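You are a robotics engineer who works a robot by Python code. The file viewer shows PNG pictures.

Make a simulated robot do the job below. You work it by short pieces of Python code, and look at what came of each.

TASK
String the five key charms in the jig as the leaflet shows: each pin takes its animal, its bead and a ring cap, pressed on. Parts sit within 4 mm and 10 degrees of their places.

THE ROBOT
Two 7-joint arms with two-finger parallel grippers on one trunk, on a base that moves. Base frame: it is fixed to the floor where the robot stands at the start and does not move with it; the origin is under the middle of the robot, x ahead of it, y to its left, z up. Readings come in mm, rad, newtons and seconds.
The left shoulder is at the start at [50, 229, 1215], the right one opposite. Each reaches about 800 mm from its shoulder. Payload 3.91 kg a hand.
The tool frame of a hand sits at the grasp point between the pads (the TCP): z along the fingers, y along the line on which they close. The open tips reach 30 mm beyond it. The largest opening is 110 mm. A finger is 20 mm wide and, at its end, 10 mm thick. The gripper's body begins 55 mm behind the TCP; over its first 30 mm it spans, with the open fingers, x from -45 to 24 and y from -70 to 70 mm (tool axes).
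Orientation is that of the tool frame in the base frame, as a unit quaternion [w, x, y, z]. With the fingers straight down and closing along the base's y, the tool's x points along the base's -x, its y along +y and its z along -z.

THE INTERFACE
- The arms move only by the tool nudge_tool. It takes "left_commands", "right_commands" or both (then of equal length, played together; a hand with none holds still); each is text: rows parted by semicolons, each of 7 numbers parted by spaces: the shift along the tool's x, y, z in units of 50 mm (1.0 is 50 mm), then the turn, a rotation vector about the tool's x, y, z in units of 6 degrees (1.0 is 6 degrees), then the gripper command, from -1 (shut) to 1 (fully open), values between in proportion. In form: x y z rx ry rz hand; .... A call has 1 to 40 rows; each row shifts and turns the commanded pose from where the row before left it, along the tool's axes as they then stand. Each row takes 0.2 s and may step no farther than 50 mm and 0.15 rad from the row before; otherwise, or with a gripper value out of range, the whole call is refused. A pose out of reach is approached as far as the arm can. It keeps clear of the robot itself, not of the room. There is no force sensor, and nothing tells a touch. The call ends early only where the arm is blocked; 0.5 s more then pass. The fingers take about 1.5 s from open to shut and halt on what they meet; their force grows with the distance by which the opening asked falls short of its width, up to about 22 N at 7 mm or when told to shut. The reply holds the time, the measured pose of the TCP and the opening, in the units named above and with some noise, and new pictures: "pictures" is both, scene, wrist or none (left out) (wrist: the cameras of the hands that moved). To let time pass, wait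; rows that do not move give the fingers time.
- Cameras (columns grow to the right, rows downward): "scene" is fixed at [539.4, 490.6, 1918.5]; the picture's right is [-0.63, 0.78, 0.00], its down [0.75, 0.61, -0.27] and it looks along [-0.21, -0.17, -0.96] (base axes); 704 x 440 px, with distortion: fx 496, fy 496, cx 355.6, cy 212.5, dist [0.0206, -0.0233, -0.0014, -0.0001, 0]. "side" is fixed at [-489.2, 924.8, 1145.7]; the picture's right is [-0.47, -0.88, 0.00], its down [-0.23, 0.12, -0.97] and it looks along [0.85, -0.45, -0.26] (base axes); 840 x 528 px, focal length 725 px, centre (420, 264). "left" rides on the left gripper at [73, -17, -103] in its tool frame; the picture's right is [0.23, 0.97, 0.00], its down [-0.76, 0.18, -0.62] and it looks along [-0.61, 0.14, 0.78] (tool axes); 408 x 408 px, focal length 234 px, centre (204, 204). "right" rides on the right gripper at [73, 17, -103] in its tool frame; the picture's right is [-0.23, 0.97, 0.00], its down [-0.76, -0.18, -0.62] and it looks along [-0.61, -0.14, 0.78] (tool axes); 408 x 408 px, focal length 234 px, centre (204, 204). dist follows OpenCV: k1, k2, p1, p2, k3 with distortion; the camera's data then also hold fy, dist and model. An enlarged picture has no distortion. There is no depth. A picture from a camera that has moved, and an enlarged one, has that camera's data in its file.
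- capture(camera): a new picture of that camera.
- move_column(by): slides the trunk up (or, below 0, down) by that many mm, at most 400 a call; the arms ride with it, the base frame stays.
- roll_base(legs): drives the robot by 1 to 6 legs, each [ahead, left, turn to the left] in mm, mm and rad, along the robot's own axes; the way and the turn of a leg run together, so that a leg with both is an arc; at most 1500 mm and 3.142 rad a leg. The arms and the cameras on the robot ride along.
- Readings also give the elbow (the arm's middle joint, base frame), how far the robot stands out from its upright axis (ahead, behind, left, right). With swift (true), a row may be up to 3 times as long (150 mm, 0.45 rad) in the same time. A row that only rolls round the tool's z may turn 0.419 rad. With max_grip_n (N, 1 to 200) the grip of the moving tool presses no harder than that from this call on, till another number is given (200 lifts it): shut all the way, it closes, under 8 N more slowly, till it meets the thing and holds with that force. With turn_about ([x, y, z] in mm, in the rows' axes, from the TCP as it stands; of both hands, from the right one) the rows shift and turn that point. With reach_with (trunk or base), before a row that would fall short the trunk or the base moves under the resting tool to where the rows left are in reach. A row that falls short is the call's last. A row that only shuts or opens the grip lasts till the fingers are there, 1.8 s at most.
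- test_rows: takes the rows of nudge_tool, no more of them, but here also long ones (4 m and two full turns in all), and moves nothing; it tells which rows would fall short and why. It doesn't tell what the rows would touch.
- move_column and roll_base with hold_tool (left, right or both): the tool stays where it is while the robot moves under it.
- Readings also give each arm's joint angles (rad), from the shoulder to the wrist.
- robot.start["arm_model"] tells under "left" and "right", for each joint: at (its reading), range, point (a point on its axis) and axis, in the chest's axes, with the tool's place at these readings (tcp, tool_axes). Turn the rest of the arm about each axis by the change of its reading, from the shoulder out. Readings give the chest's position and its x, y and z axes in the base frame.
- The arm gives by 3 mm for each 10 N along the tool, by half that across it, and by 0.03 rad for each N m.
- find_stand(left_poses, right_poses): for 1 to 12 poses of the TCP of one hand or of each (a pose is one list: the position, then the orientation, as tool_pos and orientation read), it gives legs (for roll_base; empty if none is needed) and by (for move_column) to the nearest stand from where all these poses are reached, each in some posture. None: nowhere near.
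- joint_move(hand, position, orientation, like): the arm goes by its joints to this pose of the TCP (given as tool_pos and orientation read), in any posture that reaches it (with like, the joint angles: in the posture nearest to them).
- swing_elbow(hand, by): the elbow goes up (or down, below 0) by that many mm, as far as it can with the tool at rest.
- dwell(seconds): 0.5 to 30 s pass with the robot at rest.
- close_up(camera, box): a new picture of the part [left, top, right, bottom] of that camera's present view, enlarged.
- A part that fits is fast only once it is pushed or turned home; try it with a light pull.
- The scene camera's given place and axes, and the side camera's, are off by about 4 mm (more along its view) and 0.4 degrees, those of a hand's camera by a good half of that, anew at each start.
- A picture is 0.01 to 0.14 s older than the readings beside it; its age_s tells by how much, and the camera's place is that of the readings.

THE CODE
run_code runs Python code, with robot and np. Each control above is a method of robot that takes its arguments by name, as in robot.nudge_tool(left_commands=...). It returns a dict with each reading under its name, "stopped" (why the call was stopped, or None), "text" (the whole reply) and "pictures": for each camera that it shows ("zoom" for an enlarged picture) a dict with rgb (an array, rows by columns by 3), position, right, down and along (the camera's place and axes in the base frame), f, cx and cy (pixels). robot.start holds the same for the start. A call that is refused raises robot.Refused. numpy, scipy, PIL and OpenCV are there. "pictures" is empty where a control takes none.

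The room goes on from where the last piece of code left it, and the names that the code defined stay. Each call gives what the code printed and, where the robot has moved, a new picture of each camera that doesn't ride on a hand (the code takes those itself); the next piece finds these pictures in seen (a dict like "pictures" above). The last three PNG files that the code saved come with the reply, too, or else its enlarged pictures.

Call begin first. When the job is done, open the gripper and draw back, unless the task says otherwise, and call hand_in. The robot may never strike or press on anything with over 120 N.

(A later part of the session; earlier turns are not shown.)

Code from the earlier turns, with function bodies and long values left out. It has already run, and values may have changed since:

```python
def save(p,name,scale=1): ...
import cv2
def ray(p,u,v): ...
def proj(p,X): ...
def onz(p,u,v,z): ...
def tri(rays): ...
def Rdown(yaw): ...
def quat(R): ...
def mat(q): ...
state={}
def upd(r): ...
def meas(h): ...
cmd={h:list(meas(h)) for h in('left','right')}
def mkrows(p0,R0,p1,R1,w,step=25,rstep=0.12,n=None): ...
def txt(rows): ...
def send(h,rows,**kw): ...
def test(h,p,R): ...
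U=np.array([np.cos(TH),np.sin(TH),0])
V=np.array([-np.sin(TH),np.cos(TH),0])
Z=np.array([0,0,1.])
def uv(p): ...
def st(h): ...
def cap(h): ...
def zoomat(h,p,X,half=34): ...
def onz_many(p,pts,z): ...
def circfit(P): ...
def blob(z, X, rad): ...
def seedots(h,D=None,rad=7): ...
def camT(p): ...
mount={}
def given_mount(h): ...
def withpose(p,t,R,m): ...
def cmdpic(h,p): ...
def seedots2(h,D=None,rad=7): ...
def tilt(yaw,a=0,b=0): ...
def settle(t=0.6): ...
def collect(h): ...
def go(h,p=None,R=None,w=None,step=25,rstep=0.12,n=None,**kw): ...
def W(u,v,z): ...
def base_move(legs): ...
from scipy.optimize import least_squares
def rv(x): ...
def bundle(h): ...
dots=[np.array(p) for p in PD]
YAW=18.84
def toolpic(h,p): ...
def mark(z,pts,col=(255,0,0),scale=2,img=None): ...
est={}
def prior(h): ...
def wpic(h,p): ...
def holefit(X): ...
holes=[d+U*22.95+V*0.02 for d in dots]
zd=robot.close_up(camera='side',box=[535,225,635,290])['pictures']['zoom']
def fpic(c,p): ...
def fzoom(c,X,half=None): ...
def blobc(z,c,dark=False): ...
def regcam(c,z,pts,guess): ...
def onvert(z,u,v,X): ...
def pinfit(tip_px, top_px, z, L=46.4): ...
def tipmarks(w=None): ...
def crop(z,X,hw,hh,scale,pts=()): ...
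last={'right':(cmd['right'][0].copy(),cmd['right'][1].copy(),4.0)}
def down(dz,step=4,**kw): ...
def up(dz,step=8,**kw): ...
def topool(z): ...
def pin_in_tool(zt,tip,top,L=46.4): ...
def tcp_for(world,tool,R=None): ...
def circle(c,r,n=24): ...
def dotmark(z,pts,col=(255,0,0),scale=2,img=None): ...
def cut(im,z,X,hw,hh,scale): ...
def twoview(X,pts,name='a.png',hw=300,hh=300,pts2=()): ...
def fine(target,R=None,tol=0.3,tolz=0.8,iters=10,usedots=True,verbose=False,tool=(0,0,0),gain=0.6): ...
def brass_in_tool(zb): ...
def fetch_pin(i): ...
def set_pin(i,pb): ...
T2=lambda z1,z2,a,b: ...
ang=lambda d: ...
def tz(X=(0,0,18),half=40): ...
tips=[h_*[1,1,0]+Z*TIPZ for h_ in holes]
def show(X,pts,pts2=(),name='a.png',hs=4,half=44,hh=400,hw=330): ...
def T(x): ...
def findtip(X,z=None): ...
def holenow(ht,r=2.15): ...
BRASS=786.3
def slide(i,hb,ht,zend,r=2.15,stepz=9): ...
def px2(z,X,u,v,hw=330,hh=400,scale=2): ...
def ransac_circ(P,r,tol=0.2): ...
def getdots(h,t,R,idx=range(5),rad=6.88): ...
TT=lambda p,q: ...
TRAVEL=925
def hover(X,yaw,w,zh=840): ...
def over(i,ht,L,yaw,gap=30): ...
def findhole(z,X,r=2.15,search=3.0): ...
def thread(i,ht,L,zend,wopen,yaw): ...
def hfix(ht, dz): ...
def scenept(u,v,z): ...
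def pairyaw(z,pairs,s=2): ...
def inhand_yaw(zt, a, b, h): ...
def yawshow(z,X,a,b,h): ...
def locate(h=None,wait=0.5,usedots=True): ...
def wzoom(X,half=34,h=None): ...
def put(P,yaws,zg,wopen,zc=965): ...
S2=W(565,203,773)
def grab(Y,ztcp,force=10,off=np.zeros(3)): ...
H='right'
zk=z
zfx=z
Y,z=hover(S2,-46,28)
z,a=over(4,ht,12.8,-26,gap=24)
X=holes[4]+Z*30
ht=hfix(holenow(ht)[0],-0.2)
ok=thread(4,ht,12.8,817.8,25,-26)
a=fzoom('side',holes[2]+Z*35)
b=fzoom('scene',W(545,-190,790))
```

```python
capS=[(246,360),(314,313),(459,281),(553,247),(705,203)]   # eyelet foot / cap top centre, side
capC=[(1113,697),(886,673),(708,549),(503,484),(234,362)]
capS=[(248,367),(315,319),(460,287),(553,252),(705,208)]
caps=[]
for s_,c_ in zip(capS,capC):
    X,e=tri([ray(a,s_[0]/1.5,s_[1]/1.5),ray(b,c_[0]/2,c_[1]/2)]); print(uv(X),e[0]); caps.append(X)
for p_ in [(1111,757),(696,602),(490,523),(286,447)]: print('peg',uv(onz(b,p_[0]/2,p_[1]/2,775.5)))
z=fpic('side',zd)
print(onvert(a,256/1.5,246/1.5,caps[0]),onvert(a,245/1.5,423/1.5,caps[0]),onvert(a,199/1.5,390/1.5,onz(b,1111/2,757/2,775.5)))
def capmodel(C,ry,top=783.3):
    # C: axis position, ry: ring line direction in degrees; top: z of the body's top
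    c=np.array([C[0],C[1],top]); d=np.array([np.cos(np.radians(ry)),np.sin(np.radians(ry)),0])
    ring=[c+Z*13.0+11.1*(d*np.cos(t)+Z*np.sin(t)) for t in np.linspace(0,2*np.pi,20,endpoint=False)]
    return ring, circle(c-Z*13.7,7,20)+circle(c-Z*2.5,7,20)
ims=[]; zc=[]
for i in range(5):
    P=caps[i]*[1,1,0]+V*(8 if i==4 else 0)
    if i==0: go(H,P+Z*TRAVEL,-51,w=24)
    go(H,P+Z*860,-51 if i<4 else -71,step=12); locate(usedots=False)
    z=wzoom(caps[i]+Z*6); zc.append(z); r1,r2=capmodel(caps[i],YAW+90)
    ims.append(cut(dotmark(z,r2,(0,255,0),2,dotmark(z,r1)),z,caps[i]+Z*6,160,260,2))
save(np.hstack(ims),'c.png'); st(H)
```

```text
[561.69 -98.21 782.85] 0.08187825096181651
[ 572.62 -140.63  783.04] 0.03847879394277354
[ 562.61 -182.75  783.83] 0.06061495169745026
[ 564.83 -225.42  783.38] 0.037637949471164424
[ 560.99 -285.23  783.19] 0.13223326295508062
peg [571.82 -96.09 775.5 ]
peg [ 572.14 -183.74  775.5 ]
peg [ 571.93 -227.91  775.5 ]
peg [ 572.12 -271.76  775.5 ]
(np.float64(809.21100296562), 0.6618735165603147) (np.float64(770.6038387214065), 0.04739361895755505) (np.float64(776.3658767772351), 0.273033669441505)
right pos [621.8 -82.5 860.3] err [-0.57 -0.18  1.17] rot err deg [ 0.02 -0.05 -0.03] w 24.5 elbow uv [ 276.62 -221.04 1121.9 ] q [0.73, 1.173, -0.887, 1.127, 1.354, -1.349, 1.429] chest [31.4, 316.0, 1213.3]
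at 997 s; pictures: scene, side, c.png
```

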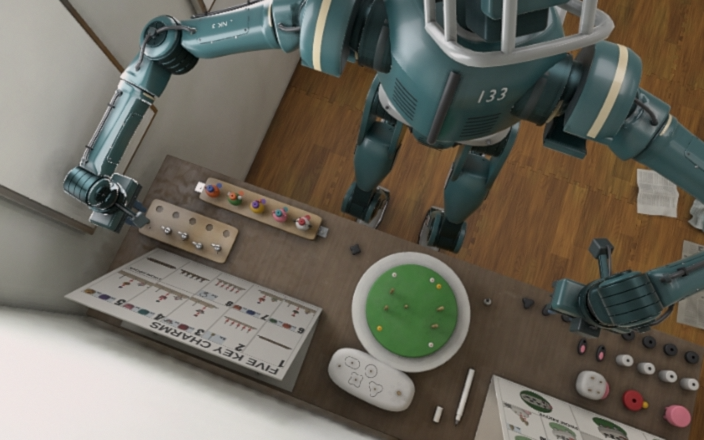

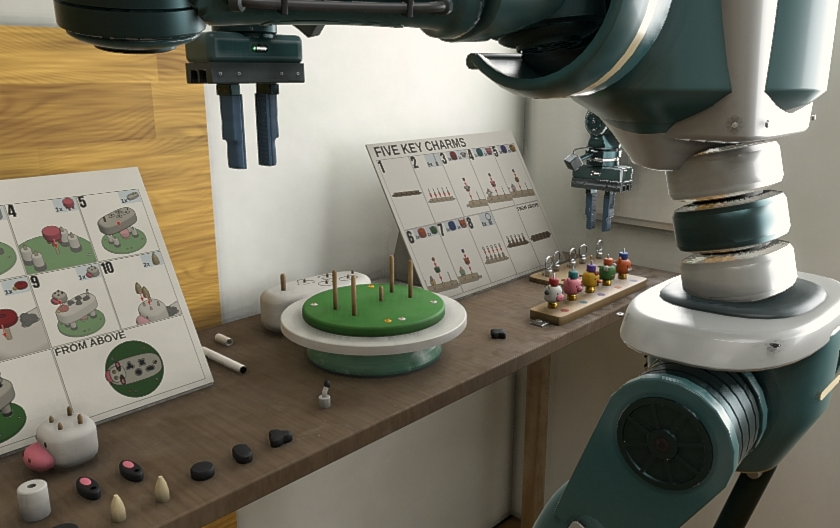

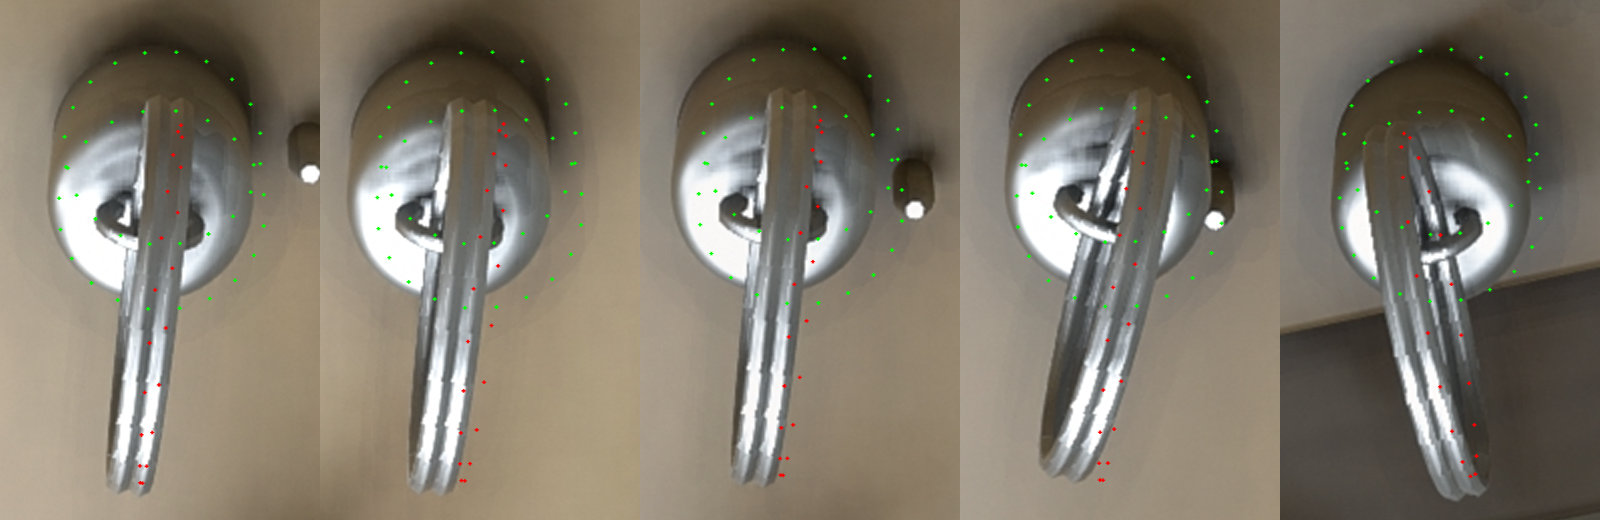

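```python
def findcap(z,C,zsh,up_=1,search=3.5):
    # C: guess of axis; zsh: height (in z's frame) of the body's shoulder; up_=+1 world, -1 tool frame
    im=cv2.GaussianBlur(z['rgb'],(0,0),0.8); lab=cv2.cvtColor(im,cv2.COLOR_RGB2LAB).astype(np.float32)
    def samp(P):
        c=(proj(z,P)-0.5).astype(np.float32); return cv2.remap(lab,c[:,:1],c[:,1:],cv2.INTER_LINEAR,borderMode=cv2.BORDER_REPLICATE)[:,0]
    C=np.array([C[0],C[1],zsh]); a0=np.arctan2(*(C-z['position'])[1::-1])
    an=a0+np.radians(np.r_[np.linspace(-100,-25,16),np.linspace(25,100,16)]); D=np.c_[np.cos(an),np.sin(an),0*an]
    best=None
    for dx in np.arange(-search,search+.01,0.2):
        for dy in np.arange(-search,search+.01,0.2):
            c=C+[dx,dy,0]; d=samp(c+D*6.7)-samp(c+D*7.3); m=np.hypot(np.hypot(0.35*d[:,0],d[:,1]),d[:,2]); s=np.sqrt(m[:16]).mean()*np.sqrt(m[16:]).mean()
            if best is None or s>best[0]: best=(s,c)
    return best[1],best[0]
ims=[]
for i in range(5):
    c,s=findcap(zc[i],caps[i],781.3); print(uv(c),s); r1,r2=capmodel(c,YAW+90,783.8)
    ims.append(cut(dotmark(zc[i],r2,(0,255,0),2,dotmark(zc[i],r1)),zc[i],caps[i]+Z*6,160,260,2))
save(np.hstack(ims),'c.png')
```

```text
[561.13 -97.07 781.3 ] 13.423419
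[ 570.54 -139.61  781.3 ] 12.442028
[ 561.04 -181.47  781.3 ] 12.003059
[ 563.96 -223.33  781.3 ] 17.023146
[ 560.81 -283.59  781.3 ] 13.823782
at 997 s; pictures: c.png
```

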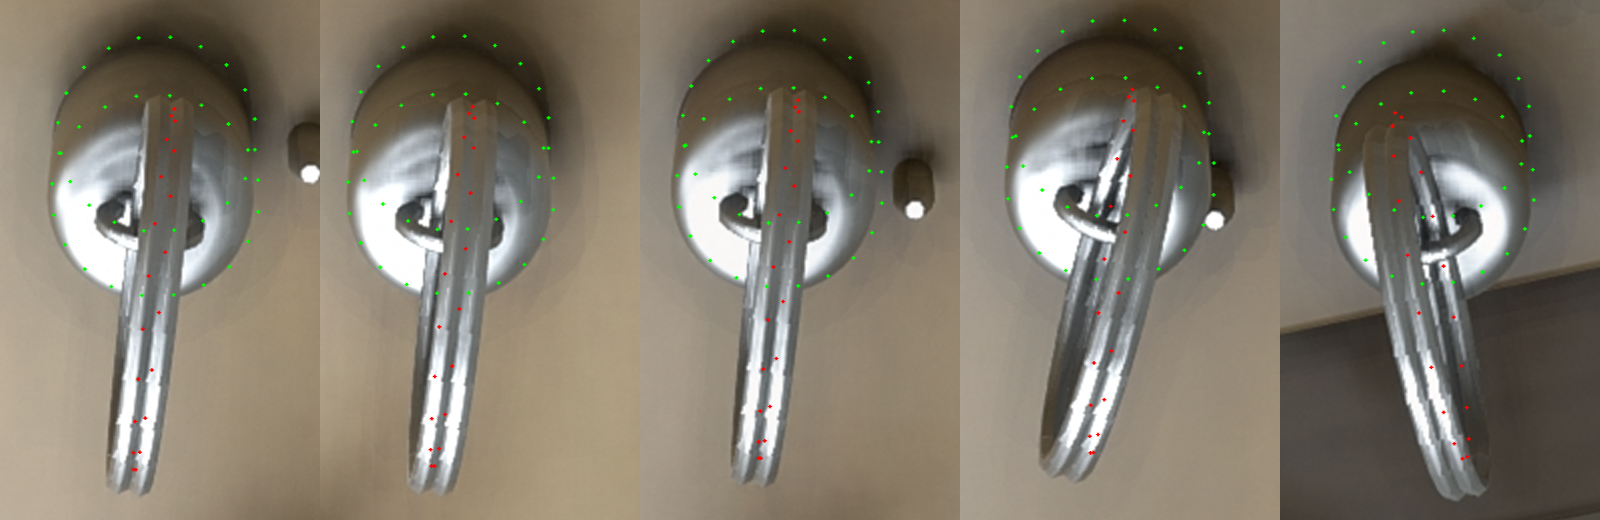

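```python
def capgrab(i,yaw,ztcp=806.8,w=21):
    C=caps[i]
    if cmd[H][0][2]<TRAVEL-5 and np.linalg.norm((cmd[H][0]-C)[:2])>5: go(H,cmd[H][0]*[1,1,0]+Z*TRAVEL,step=15)
    go(H,C*[1,1,0]+Z*cmd[H][0][2],yaw,w=w); locate(usedots=False)
    xa=-Rdown(yaw)[:,0]*0.9
    for zz,stp in[(850,12),(822,5),(ztcp+3,3),(ztcp,2)]:
        go(H,C*[1,1,0]+Z*zz,yaw if zz>840 else None,step=stp); locate(usedots=False)
        c,s=findcap(wzoom(C+Z*4),C,781.5); C=c+xa; print('  ',zz,est[H][1].T@(C-est[H][0]),round(float(s),1))
    for k in range(3):
        e=est[H][1].T@(C-est[H][0])
        if abs(e[1])<0.55 and abs(e[2]-(ztcp-781.5))<0.8: break
        go(H,C*[1,1,0]+Z*ztcp,step=2); locate(usedots=False); c,s=findcap(wzoom(C+Z*4),C,781.5); C=c+xa; print('   trim',est[H][1].T@(C-est[H][0]))
    zg=est[H][0][2]; e=est[H][1].T@(C-est[H][0])
    z1=tz(); go(H,w=0,max_grip_n=12); settle(1); z2=tz(); print('grip',state[H+'_gripper_width'],'z',round(zg,1))
    assert 11<state[H+'_gripper_width']<15.5
    up(9,step=1.5); up(TRAVEL-cmd[H][0][2],step=12); locate(usedots=False); z3=tz()
    save(np.hstack([z1['rgb'],z2['rgb'],z3['rgb']]),'g.png')
    return np.array([e[0],0,zg-770.2])
def capshow(i,cb,ry=YAW+90,name='a.png'):
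    B=T(cb); r1,r2=capmodel(B,ry,B[2]+13.7)
    return show(tips[i]*0.5+B*0.5+Z*14,r1,r2+[tips[i]],name=name,hs=3,half=40)
def capover(i,cb,yaw,gap=18):
    Rp=Rdown(yaw); go(H,tcp_for(tips[i],cb,Rp)*[1,1,0]+Z*TRAVEL,Rp); locate(); go(H,tcp_for(tips[i]+Z*gap,cb,Rp),Rp,step=6); print(locate()[2:])
    X,q,_=findtip(tips[i]); print('tip shift',uv(X-tips[i]),round(q))
    if q>25 and est[H][2]>=2: tips[i]=X
    return capshow(i,cb)
go(H,cmd[H][0]+V*30+Z*20); cb=capgrab(0,-51); print(cb)
z,a=capover(0,cb,-51); st(H)
```

```text
850 [ 0.35 -1.03 67.42] 12.7
   822 [-0.08  3.62 41.01] 12.2
   809.8 [ 0.31 -3.68 28.29] 12.8
   806.8 [-0.55  0.26 25.84] 13.1
grip 13.5 z 807.3
[-0.55  0.   37.14]
(1, 0.6)
tip shift [0.19 0.33 0.  ] 87
right pos [395.8 210.4 887.5] err [-0.4  -0.4   0.39] rot err deg [ 0.16 -0.08 -0.07] w 0.0 elbow uv [ 296.05 -190.68 1075.1 ] q [0.648, 0.993, -1.075, 2.258, 1.012, -1.611, 2.339] chest [31.5, 317.6, 1215.3]
at 1024 s; pictures: scene, side, g.png, a.png
```

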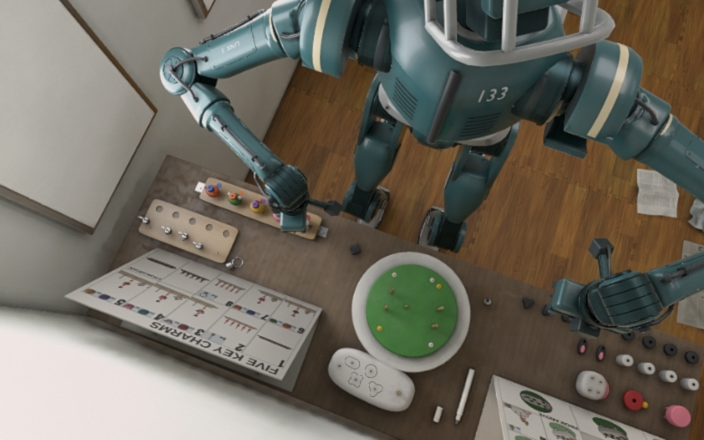

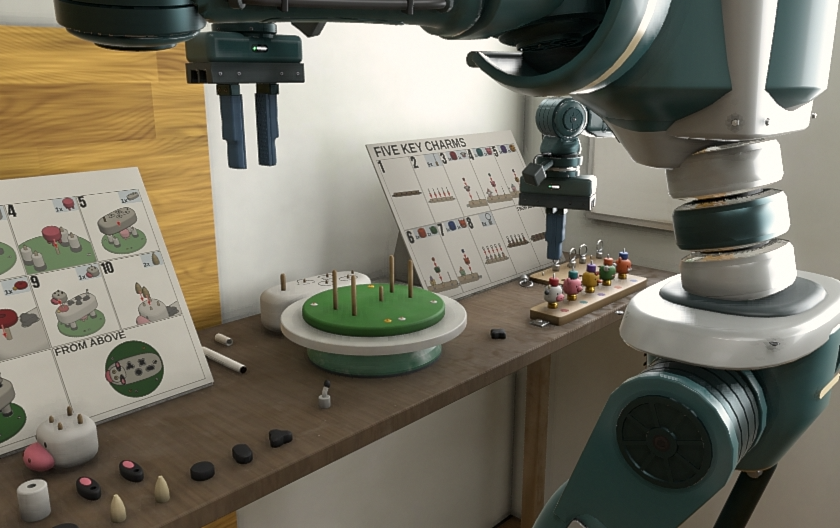

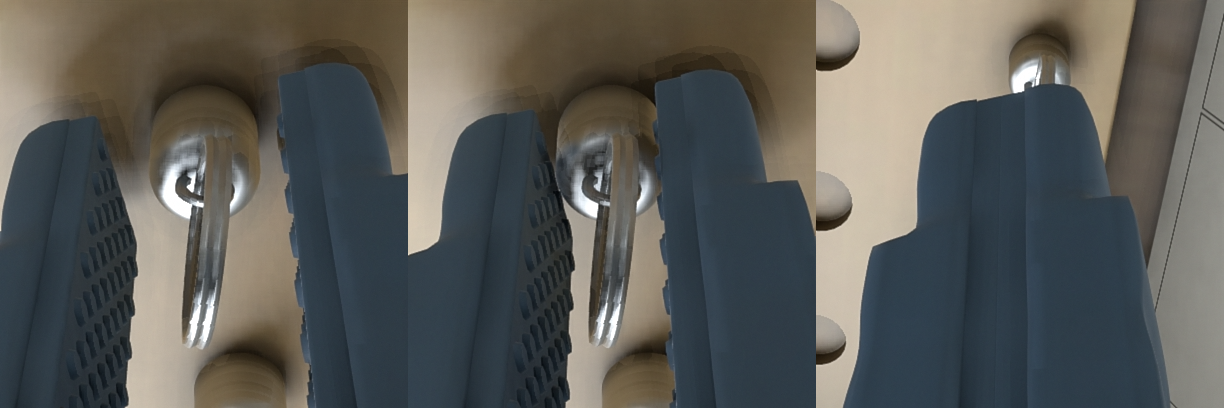

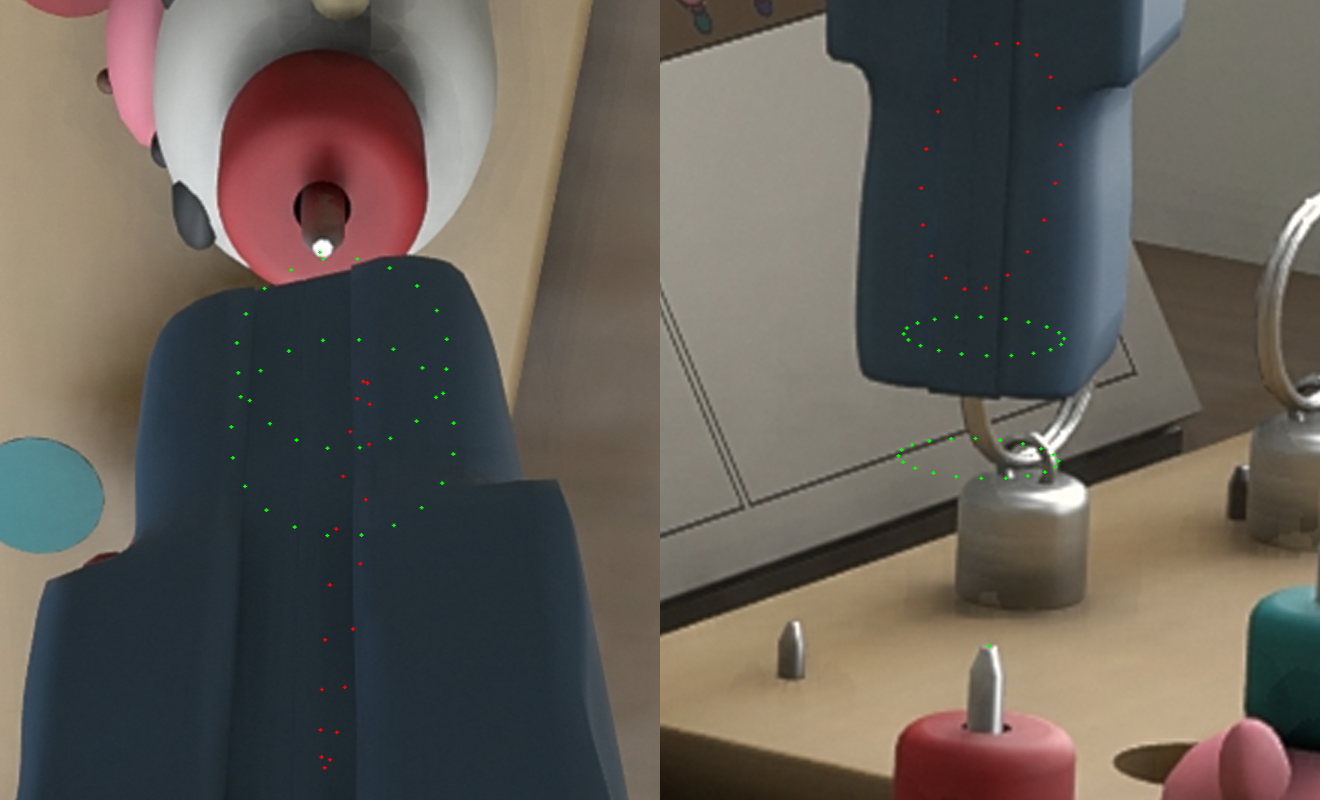

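```python
go(H,cmd[H][0]*[1,1,0]+Z*TRAVEL,w=50)
fc=scenept(235,263,765); print(uv(fc))
b=fzoom('scene',fc); save(cut(cv2.resize(b['rgb'],None,fx=3,fy=3,interpolation=cv2.INTER_CUBIC),b,fc,400,300,3),'b.png')
go(H,fc*[1,1,0]+Z*TRAVEL-U*10,YAW); go(H,fc*[1,1,0]+Z*860-U*10,step=10); locate(usedots=False)
zf1=wzoom(fc,44); save(zf1,'a.png',2)
a=fzoom('side',fc); save(cut(cv2.resize(a['rgb'],None,fx=3,fy=3,interpolation=cv2.INTER_CUBIC),a,fc,400,300,3),'c.png')
```

```text
[578.37 -49.55 765.  ]
at 1031 s; pictures: scene, side, b.png, a.png, c.png
```

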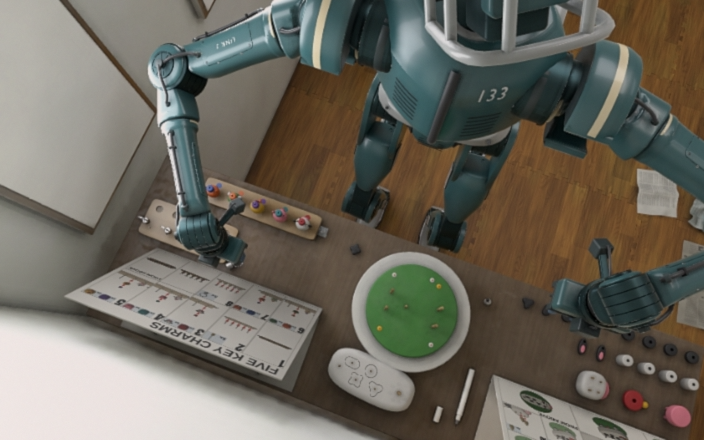

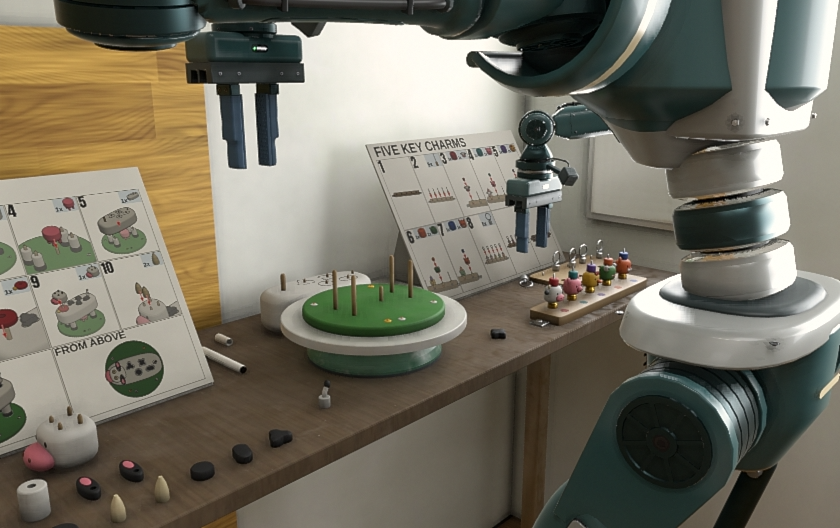

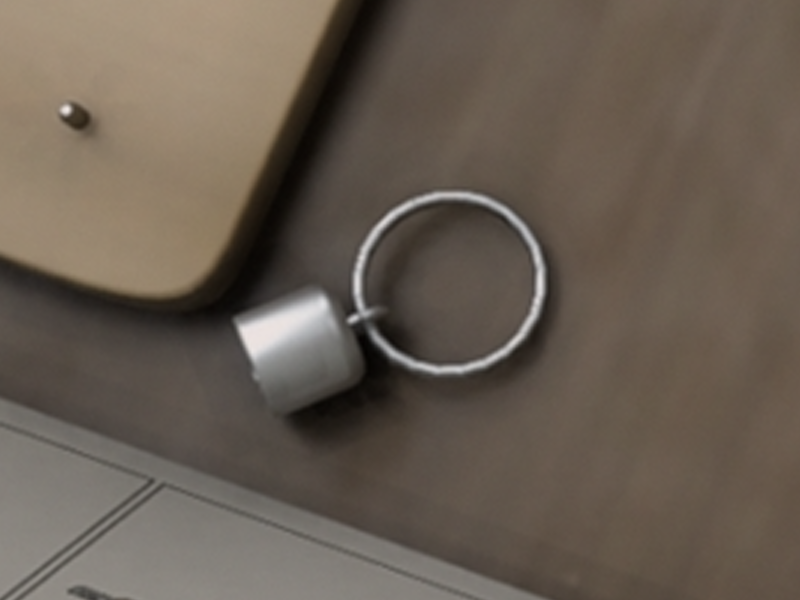

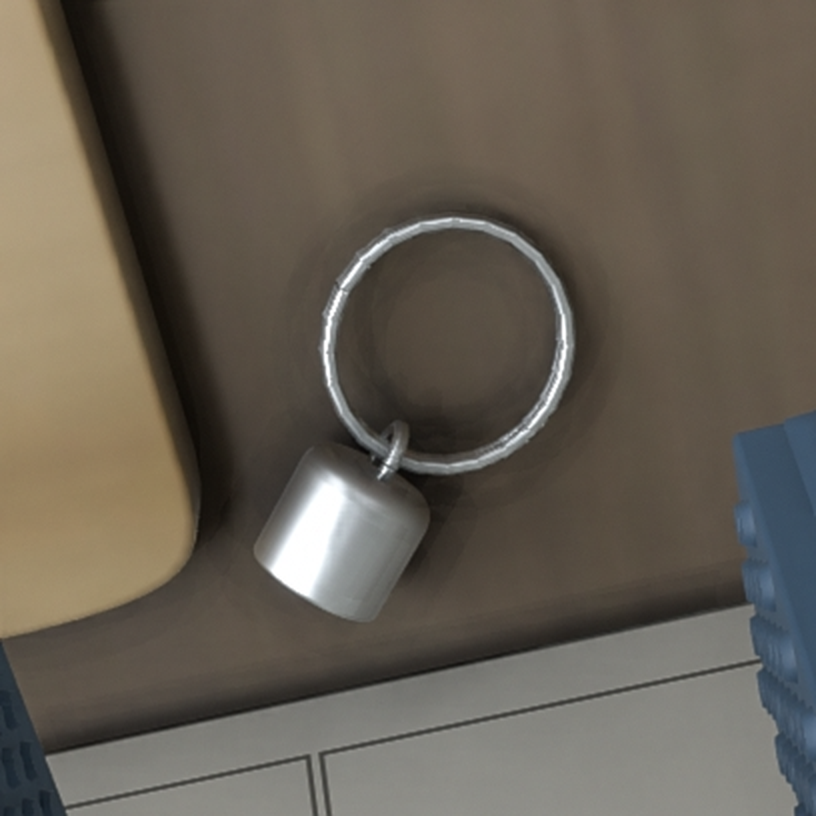

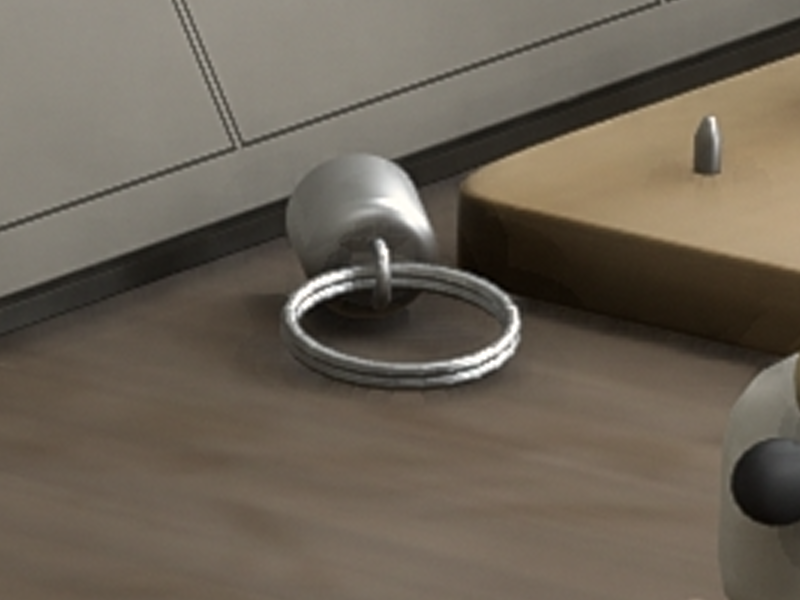

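```python
def capapproach(C,yaw,ztcp,w=22,zsh=781.5):
    if cmd[H][0][2]<TRAVEL-5 and np.linalg.norm((cmd[H][0]-C)[:2])>5: go(H,cmd[H][0]*[1,1,0]+Z*TRAVEL,step=15)
    go(H,C*[1,1,0]+Z*cmd[H][0][2],yaw,w=w); locate(usedots=False)
    xa=-Rdown(yaw)[:,0]*0.9; dz=zsh-781.5
    for k,(zz,stp) in enumerate([(852+dz,12),(840+dz,5),(max(822+dz,ztcp+8),4),(ztcp+3,3),(ztcp,2)]):
        go(H,C*[1,1,0]+Z*zz,yaw if k==0 else None,step=stp); locate(usedots=False)
        c,s=findcap(wzoom(C+Z*4),C-xa,zsh,search=3.4 if k==0 else 1.4); C=c+xa; print('  ',zz,est[H][1].T@(C-est[H][0]),round(float(s),1))
    return C
C=capapproach(caps[1],-51,802.0)
z=wzoom(C+Z*4,40); r1,r2=capmodel(C,YAW+90,783.8); save(dotmark(z,r2,(0,255,0)),'a.png')
```

```text
852.0 [-0.79  0.85 70.19] 12.0
   840.0 [ 0.78 -1.24 59.12] 12.2
   822.0 [ 0.76  1.15 40.01] 10.4
   805.0 [ 0.08 -0.55 23.33] 11.4
   802.0 [ 0.55 -0.44 20.64] 12.1
at 1046 s; pictures: scene, side, a.png
```

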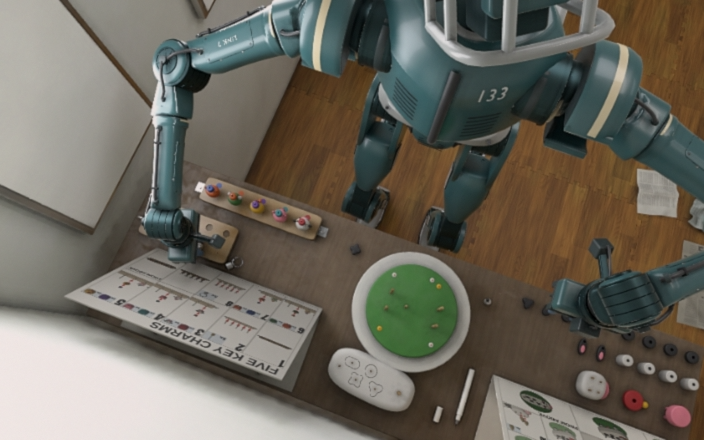

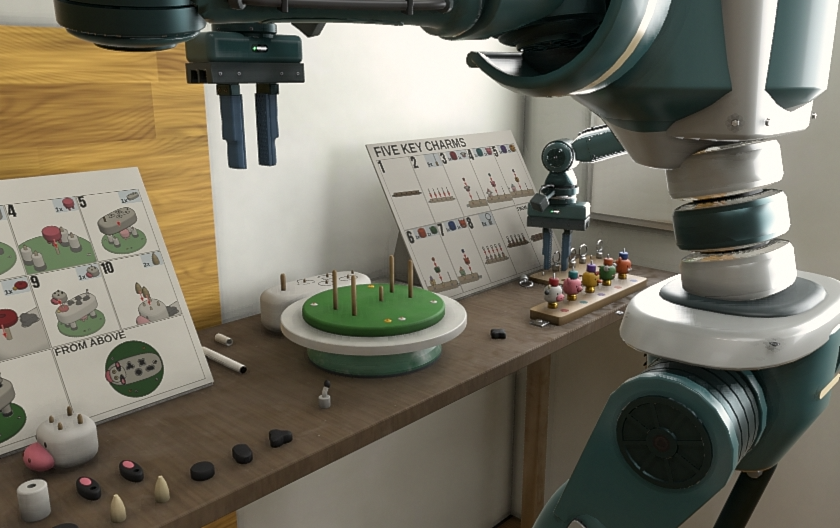

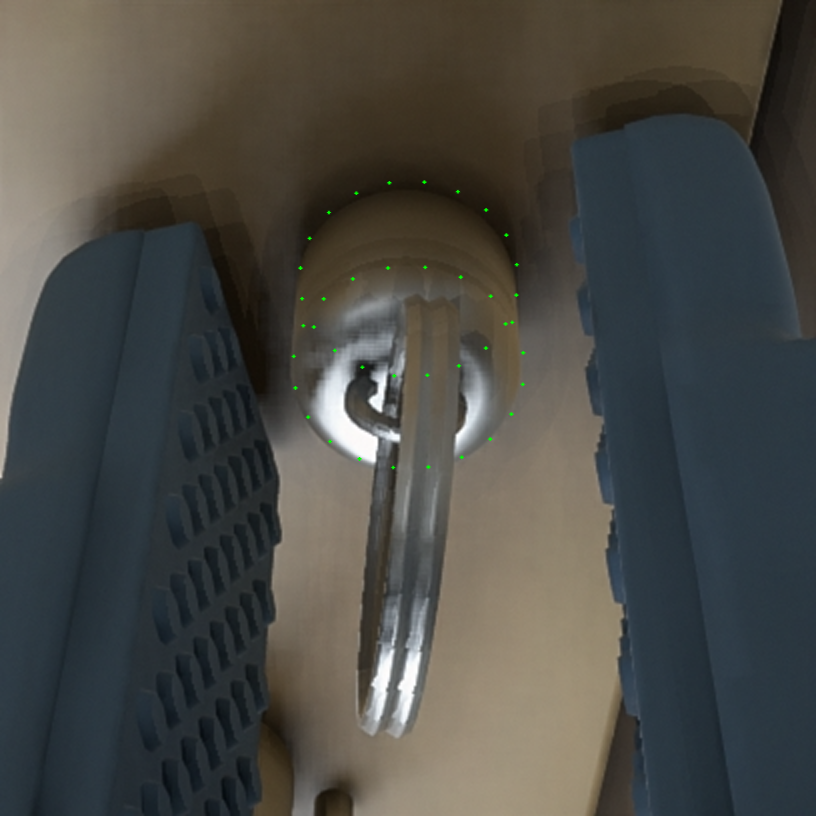

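```python
e=est[H][1].T@(C-est[H][0]); zg=est[H][0][2]
z1=tz(); go(H,w=0,max_grip_n=10); settle(1); z2=tz(); print(state['right_gripper_width'])
up(10,step=1); settle(2); locate(usedots=False); z3=tz(); print(state['right_gripper_width'])
save(np.hstack([z1['rgb'],z2['rgb'],z3['rgb']]),'g.png')
a=fzoom('side',C); save(cut(cv2.resize(a['rgb'],None,fx=3,fy=3,interpolation=cv2.INTER_CUBIC),a,C+Z*10,300,300,3),'c.png')
```

```text
13.7
13.7
at 1053 s; pictures: scene, side, g.png, c.png
```

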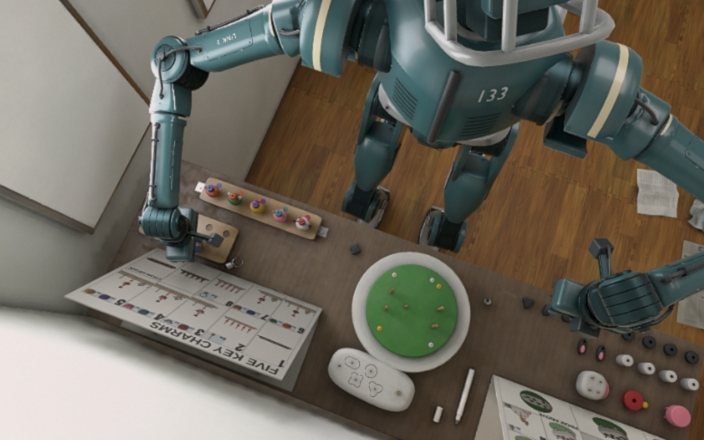

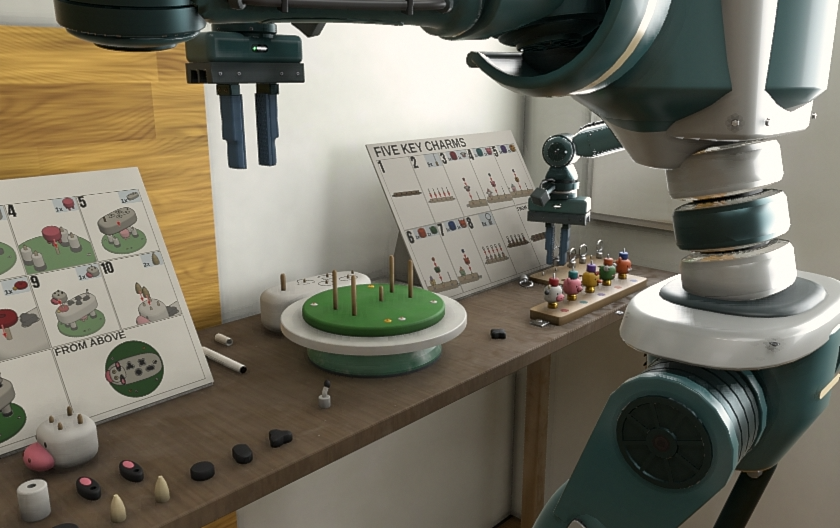

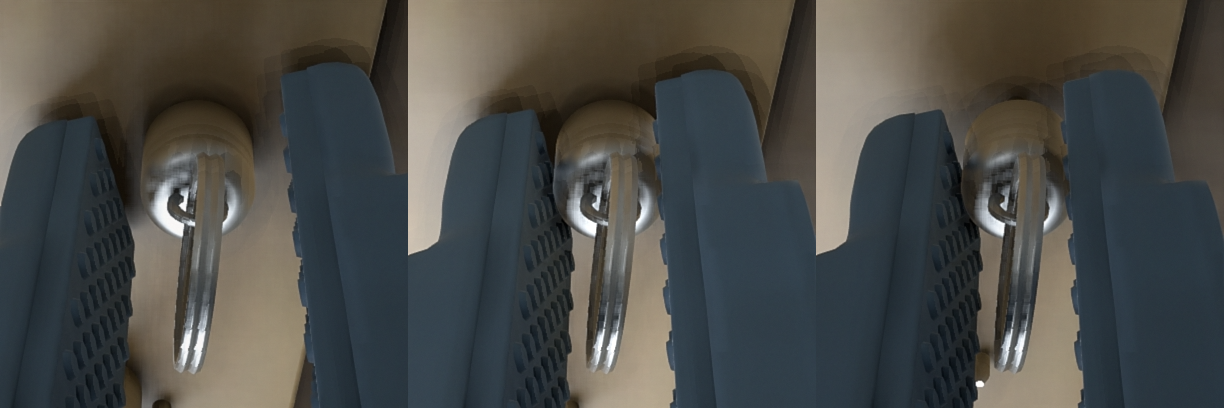

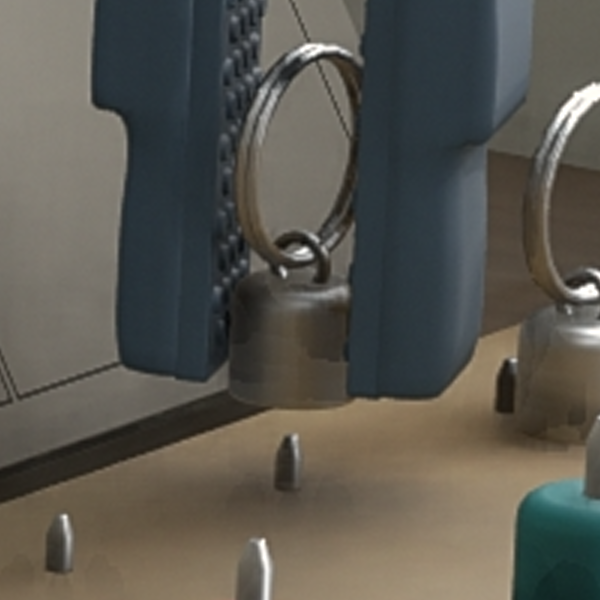

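```python
up(TRAVEL-cmd[H][0][2],step=8); locate(usedots=False)
cb=np.array([e[0]-0.3,0,zg-770.2]); print(cb,state['right_gripper_width'])
z,a=capover(0,cb,-51,gap=20)
```

```text
[ 0.25  0.   31.94] 13.7
(0, 0.0)
tip shift [-0.61 -0.51  0.  ] 86
at 1064 s; pictures: scene, side, a.png
```

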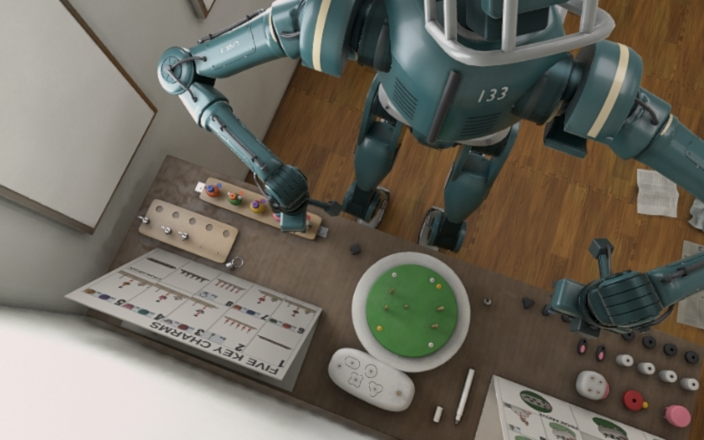

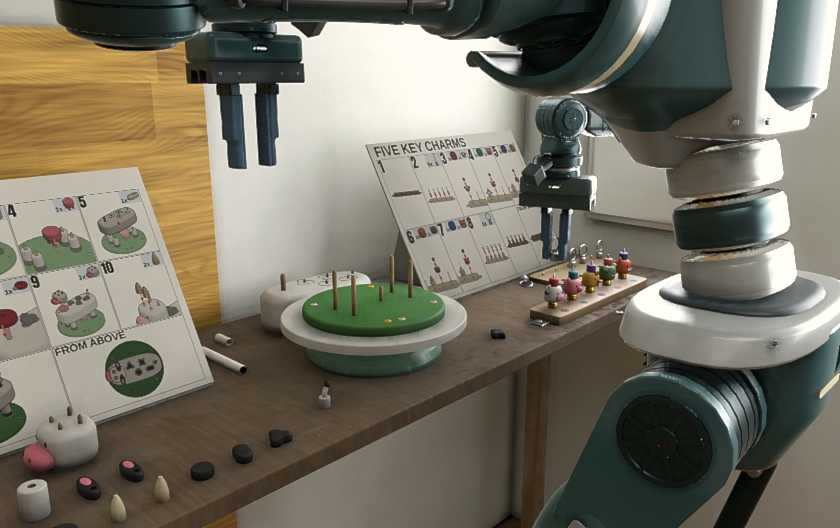

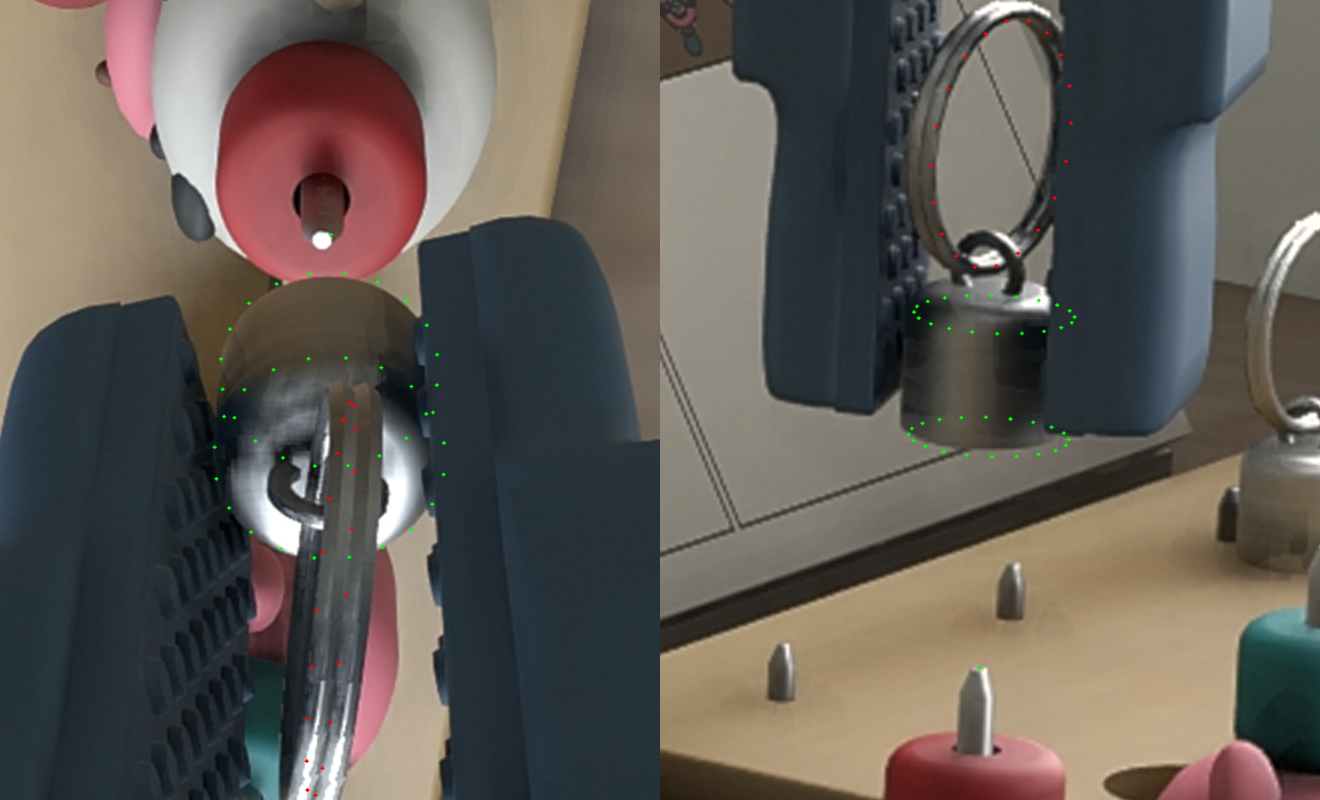

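```python
p=wpic(H,cap(H)); z=wzoom(dots[0]); save(np.hstack([dotmark(p,dots),dotmark(z,circle(dots[0],6.9))]),'a.png')
```

```text
at 1064 s; pictures: a.png
```

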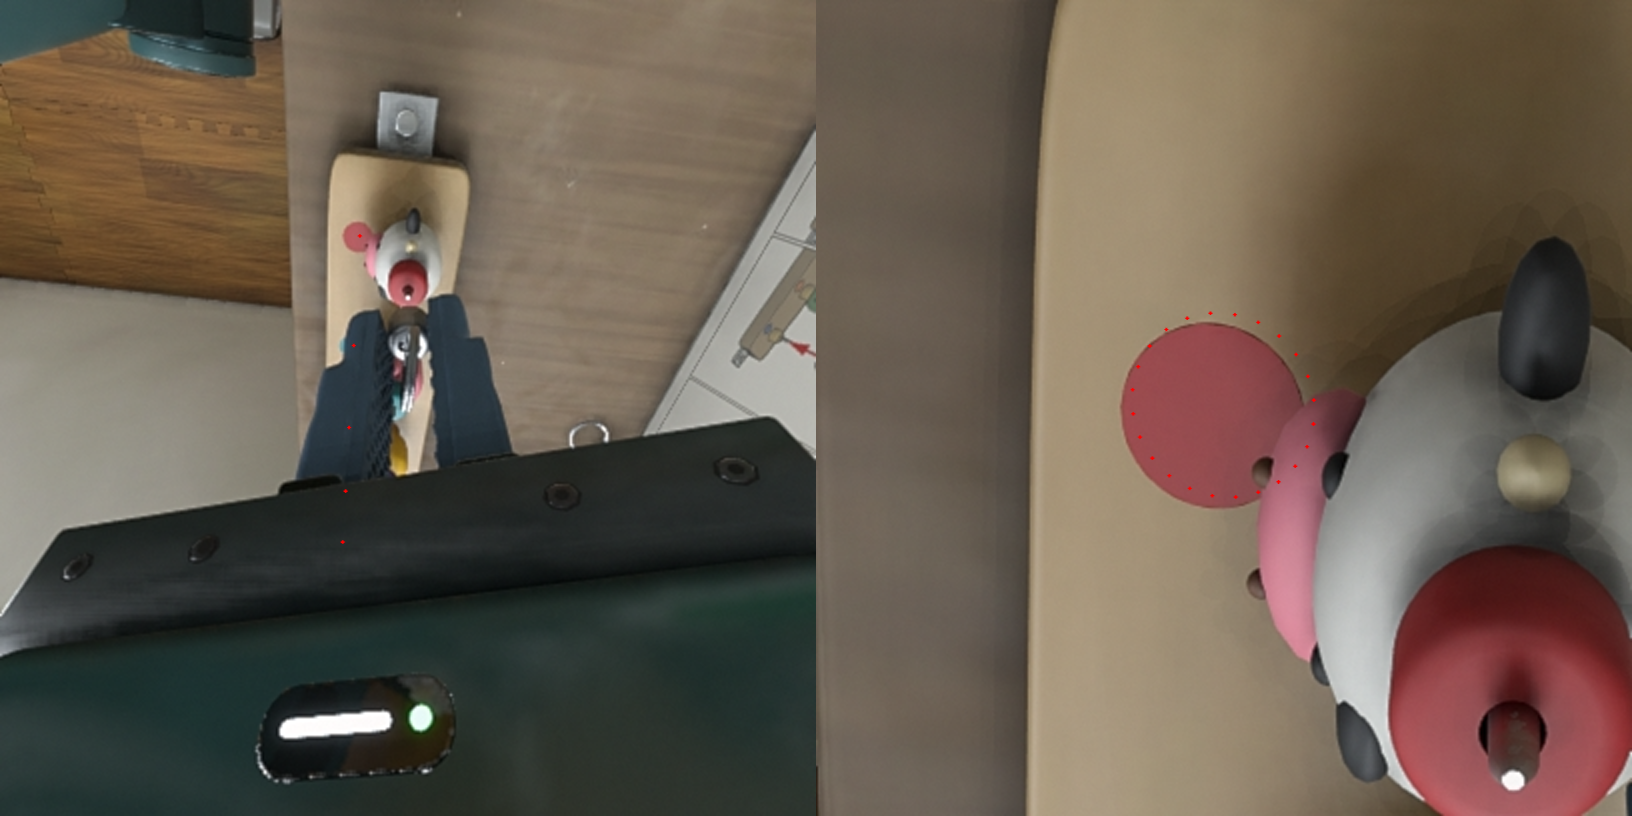

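```python
def dotedges(z,X,rad=6.95):
    lab=cv2.cvtColor(cv2.GaussianBlur(z['rgb'],(0,0),0.8),cv2.COLOR_RGB2LAB).astype(np.float32)
    def samp(P):
        c=(proj(z,P)-0.5).astype(np.float32); return cv2.remap(lab,c[:,:1],c[:,1:],cv2.INTER_LINEAR,borderMode=cv2.BORDER_REPLICATE)[:,0]
    an=np.linspace(0,2*np.pi,72,endpoint=False); D=np.c_[np.cos(an),np.sin(an),0*an]; rr=np.arange(3.5,10.5,0.05); pts=[]
    fg=np.median(samp(X+D*2.5),0)
    for d in D:
        v=samp(X+np.outer(rr,d)); dist=np.linalg.norm((v-fg)*[0.4,1,1],axis=1)
        k=np.argmax(dist>9)
        if k<4 or k>len(rr)-14: continue
        far=dist[k+10]
        if far<14: continue
        j=k-3+np.argmax(dist[k-3:k+11]>far/2); pts.append(X+rr[j]*d)
    return np.array(pts)
def getdots(h,t,R,idx=range(5),rad=6.95):
    p=withpose(cap(h),t,R,mount[h]); obs={}
    for i in idx:
        X=dots[i]; c=proj(p,X)
        if (X-p['position'])@p['along']<20 or not(16<c[0]<392 and 16<c[1]<235): continue
        z=withpose(zoomat(h,p,X),t,R,mount[h]); P=dotedges(z,X)
        if len(P)<30: continue
        f=ransac_circ(P,rad,0.15)
        if f is None: continue
        cc,r,s,cover=f
        if cover<0.55 or abs(r-rad)>0.25 or np.linalg.norm(cc-X[:2])>4: continue
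        d=np.array([*cc,X[2]])-z['position']; obs[i]=np.array([d@z['right'],d@z['down']])/(d@z['along']); dbg[i]=(round(r,3),round(s,3),round(cover,2))
    return obs
dbg={}
ZF=29.1
def fingeredge(t,R):
    w=state[H+'_gripper_width']; out=[]; a=fzoom('side',t-Z*ZF)
    im=cv2.GaussianBlur(a['rgb'].astype(np.float32),(0,0),0.6); bl=(im[...,2]-im[...,0])/(im.sum(2)+30)
    for s in(1,-1):
        F=np.array([9.5,s*(w/2+2.6),ZF]); dz=np.arange(-3,3,0.05); P=(t+R@F)+np.outer(dz,Z)
        c=(proj(a,P)-0.5).astype(np.float32); v=cv2.remap(bl,c[:,:1],c[:,1:],cv2.INTER_LINEAR)[:,0]
        g=np.convolve(np.gradient(v),np.ones(9),'same'); k=np.argmax(g[8:-8])+8
        if v[-10:].mean()-v[:10].mean()>0.05: out.append((F,proj(a,P[k])[1]))
    return a,out
def locate2(wait=0.5):
    t0,R0,n,c=locate(wait=wait); obs=getdots(H,t0,R0); a,fe=fingeredge(t0,R0); m=mount[H]
    def res(e):
        t=t0+e[:3]; R=rv(e[3:]/200)@R0; c=t+R@m[0]; C=R@m[1]; r=[]
        for i,o in obs.items():
            q=C.T@(dots[i]-c); r+=list((q[:2]/q[2]-o)/0.0003)
        for F,y in fe: r.append((proj(a,t+R@F)[1]-y)/0.7)
        return np.array(r+list(e[:3]/1.0)+list(e[3:]/200/0.0010))
    s=least_squares(res,np.zeros(6)); e=s.x
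    est[H]=(t0+e[:3],rv(e[3:]/200)@R0,len(obs)+len(fe)/10,round(float(2*s.cost),1))
    cmd[H]=[est[H][0].copy(),est[H][1].copy()]; last[H]=(cmd[H][0].copy(),cmd[H][1].copy(),0.1)
    return est[H]
print(locate2()[2:],dbg,uv(est[H][0]),uv(findtip(tips[0])[0]-tips[0]))
cb=np.array([0.25,0,31.3])
z,a=capshow(0,cb)
```

```text
(1.2, 2.2) {0: (np.float64(6.967), np.float64(0.047), 0.75)} [442.51  72.02 887.15] [0.25 0.25 0.  ]
at 1065 s; pictures: scene, side, a.png
```

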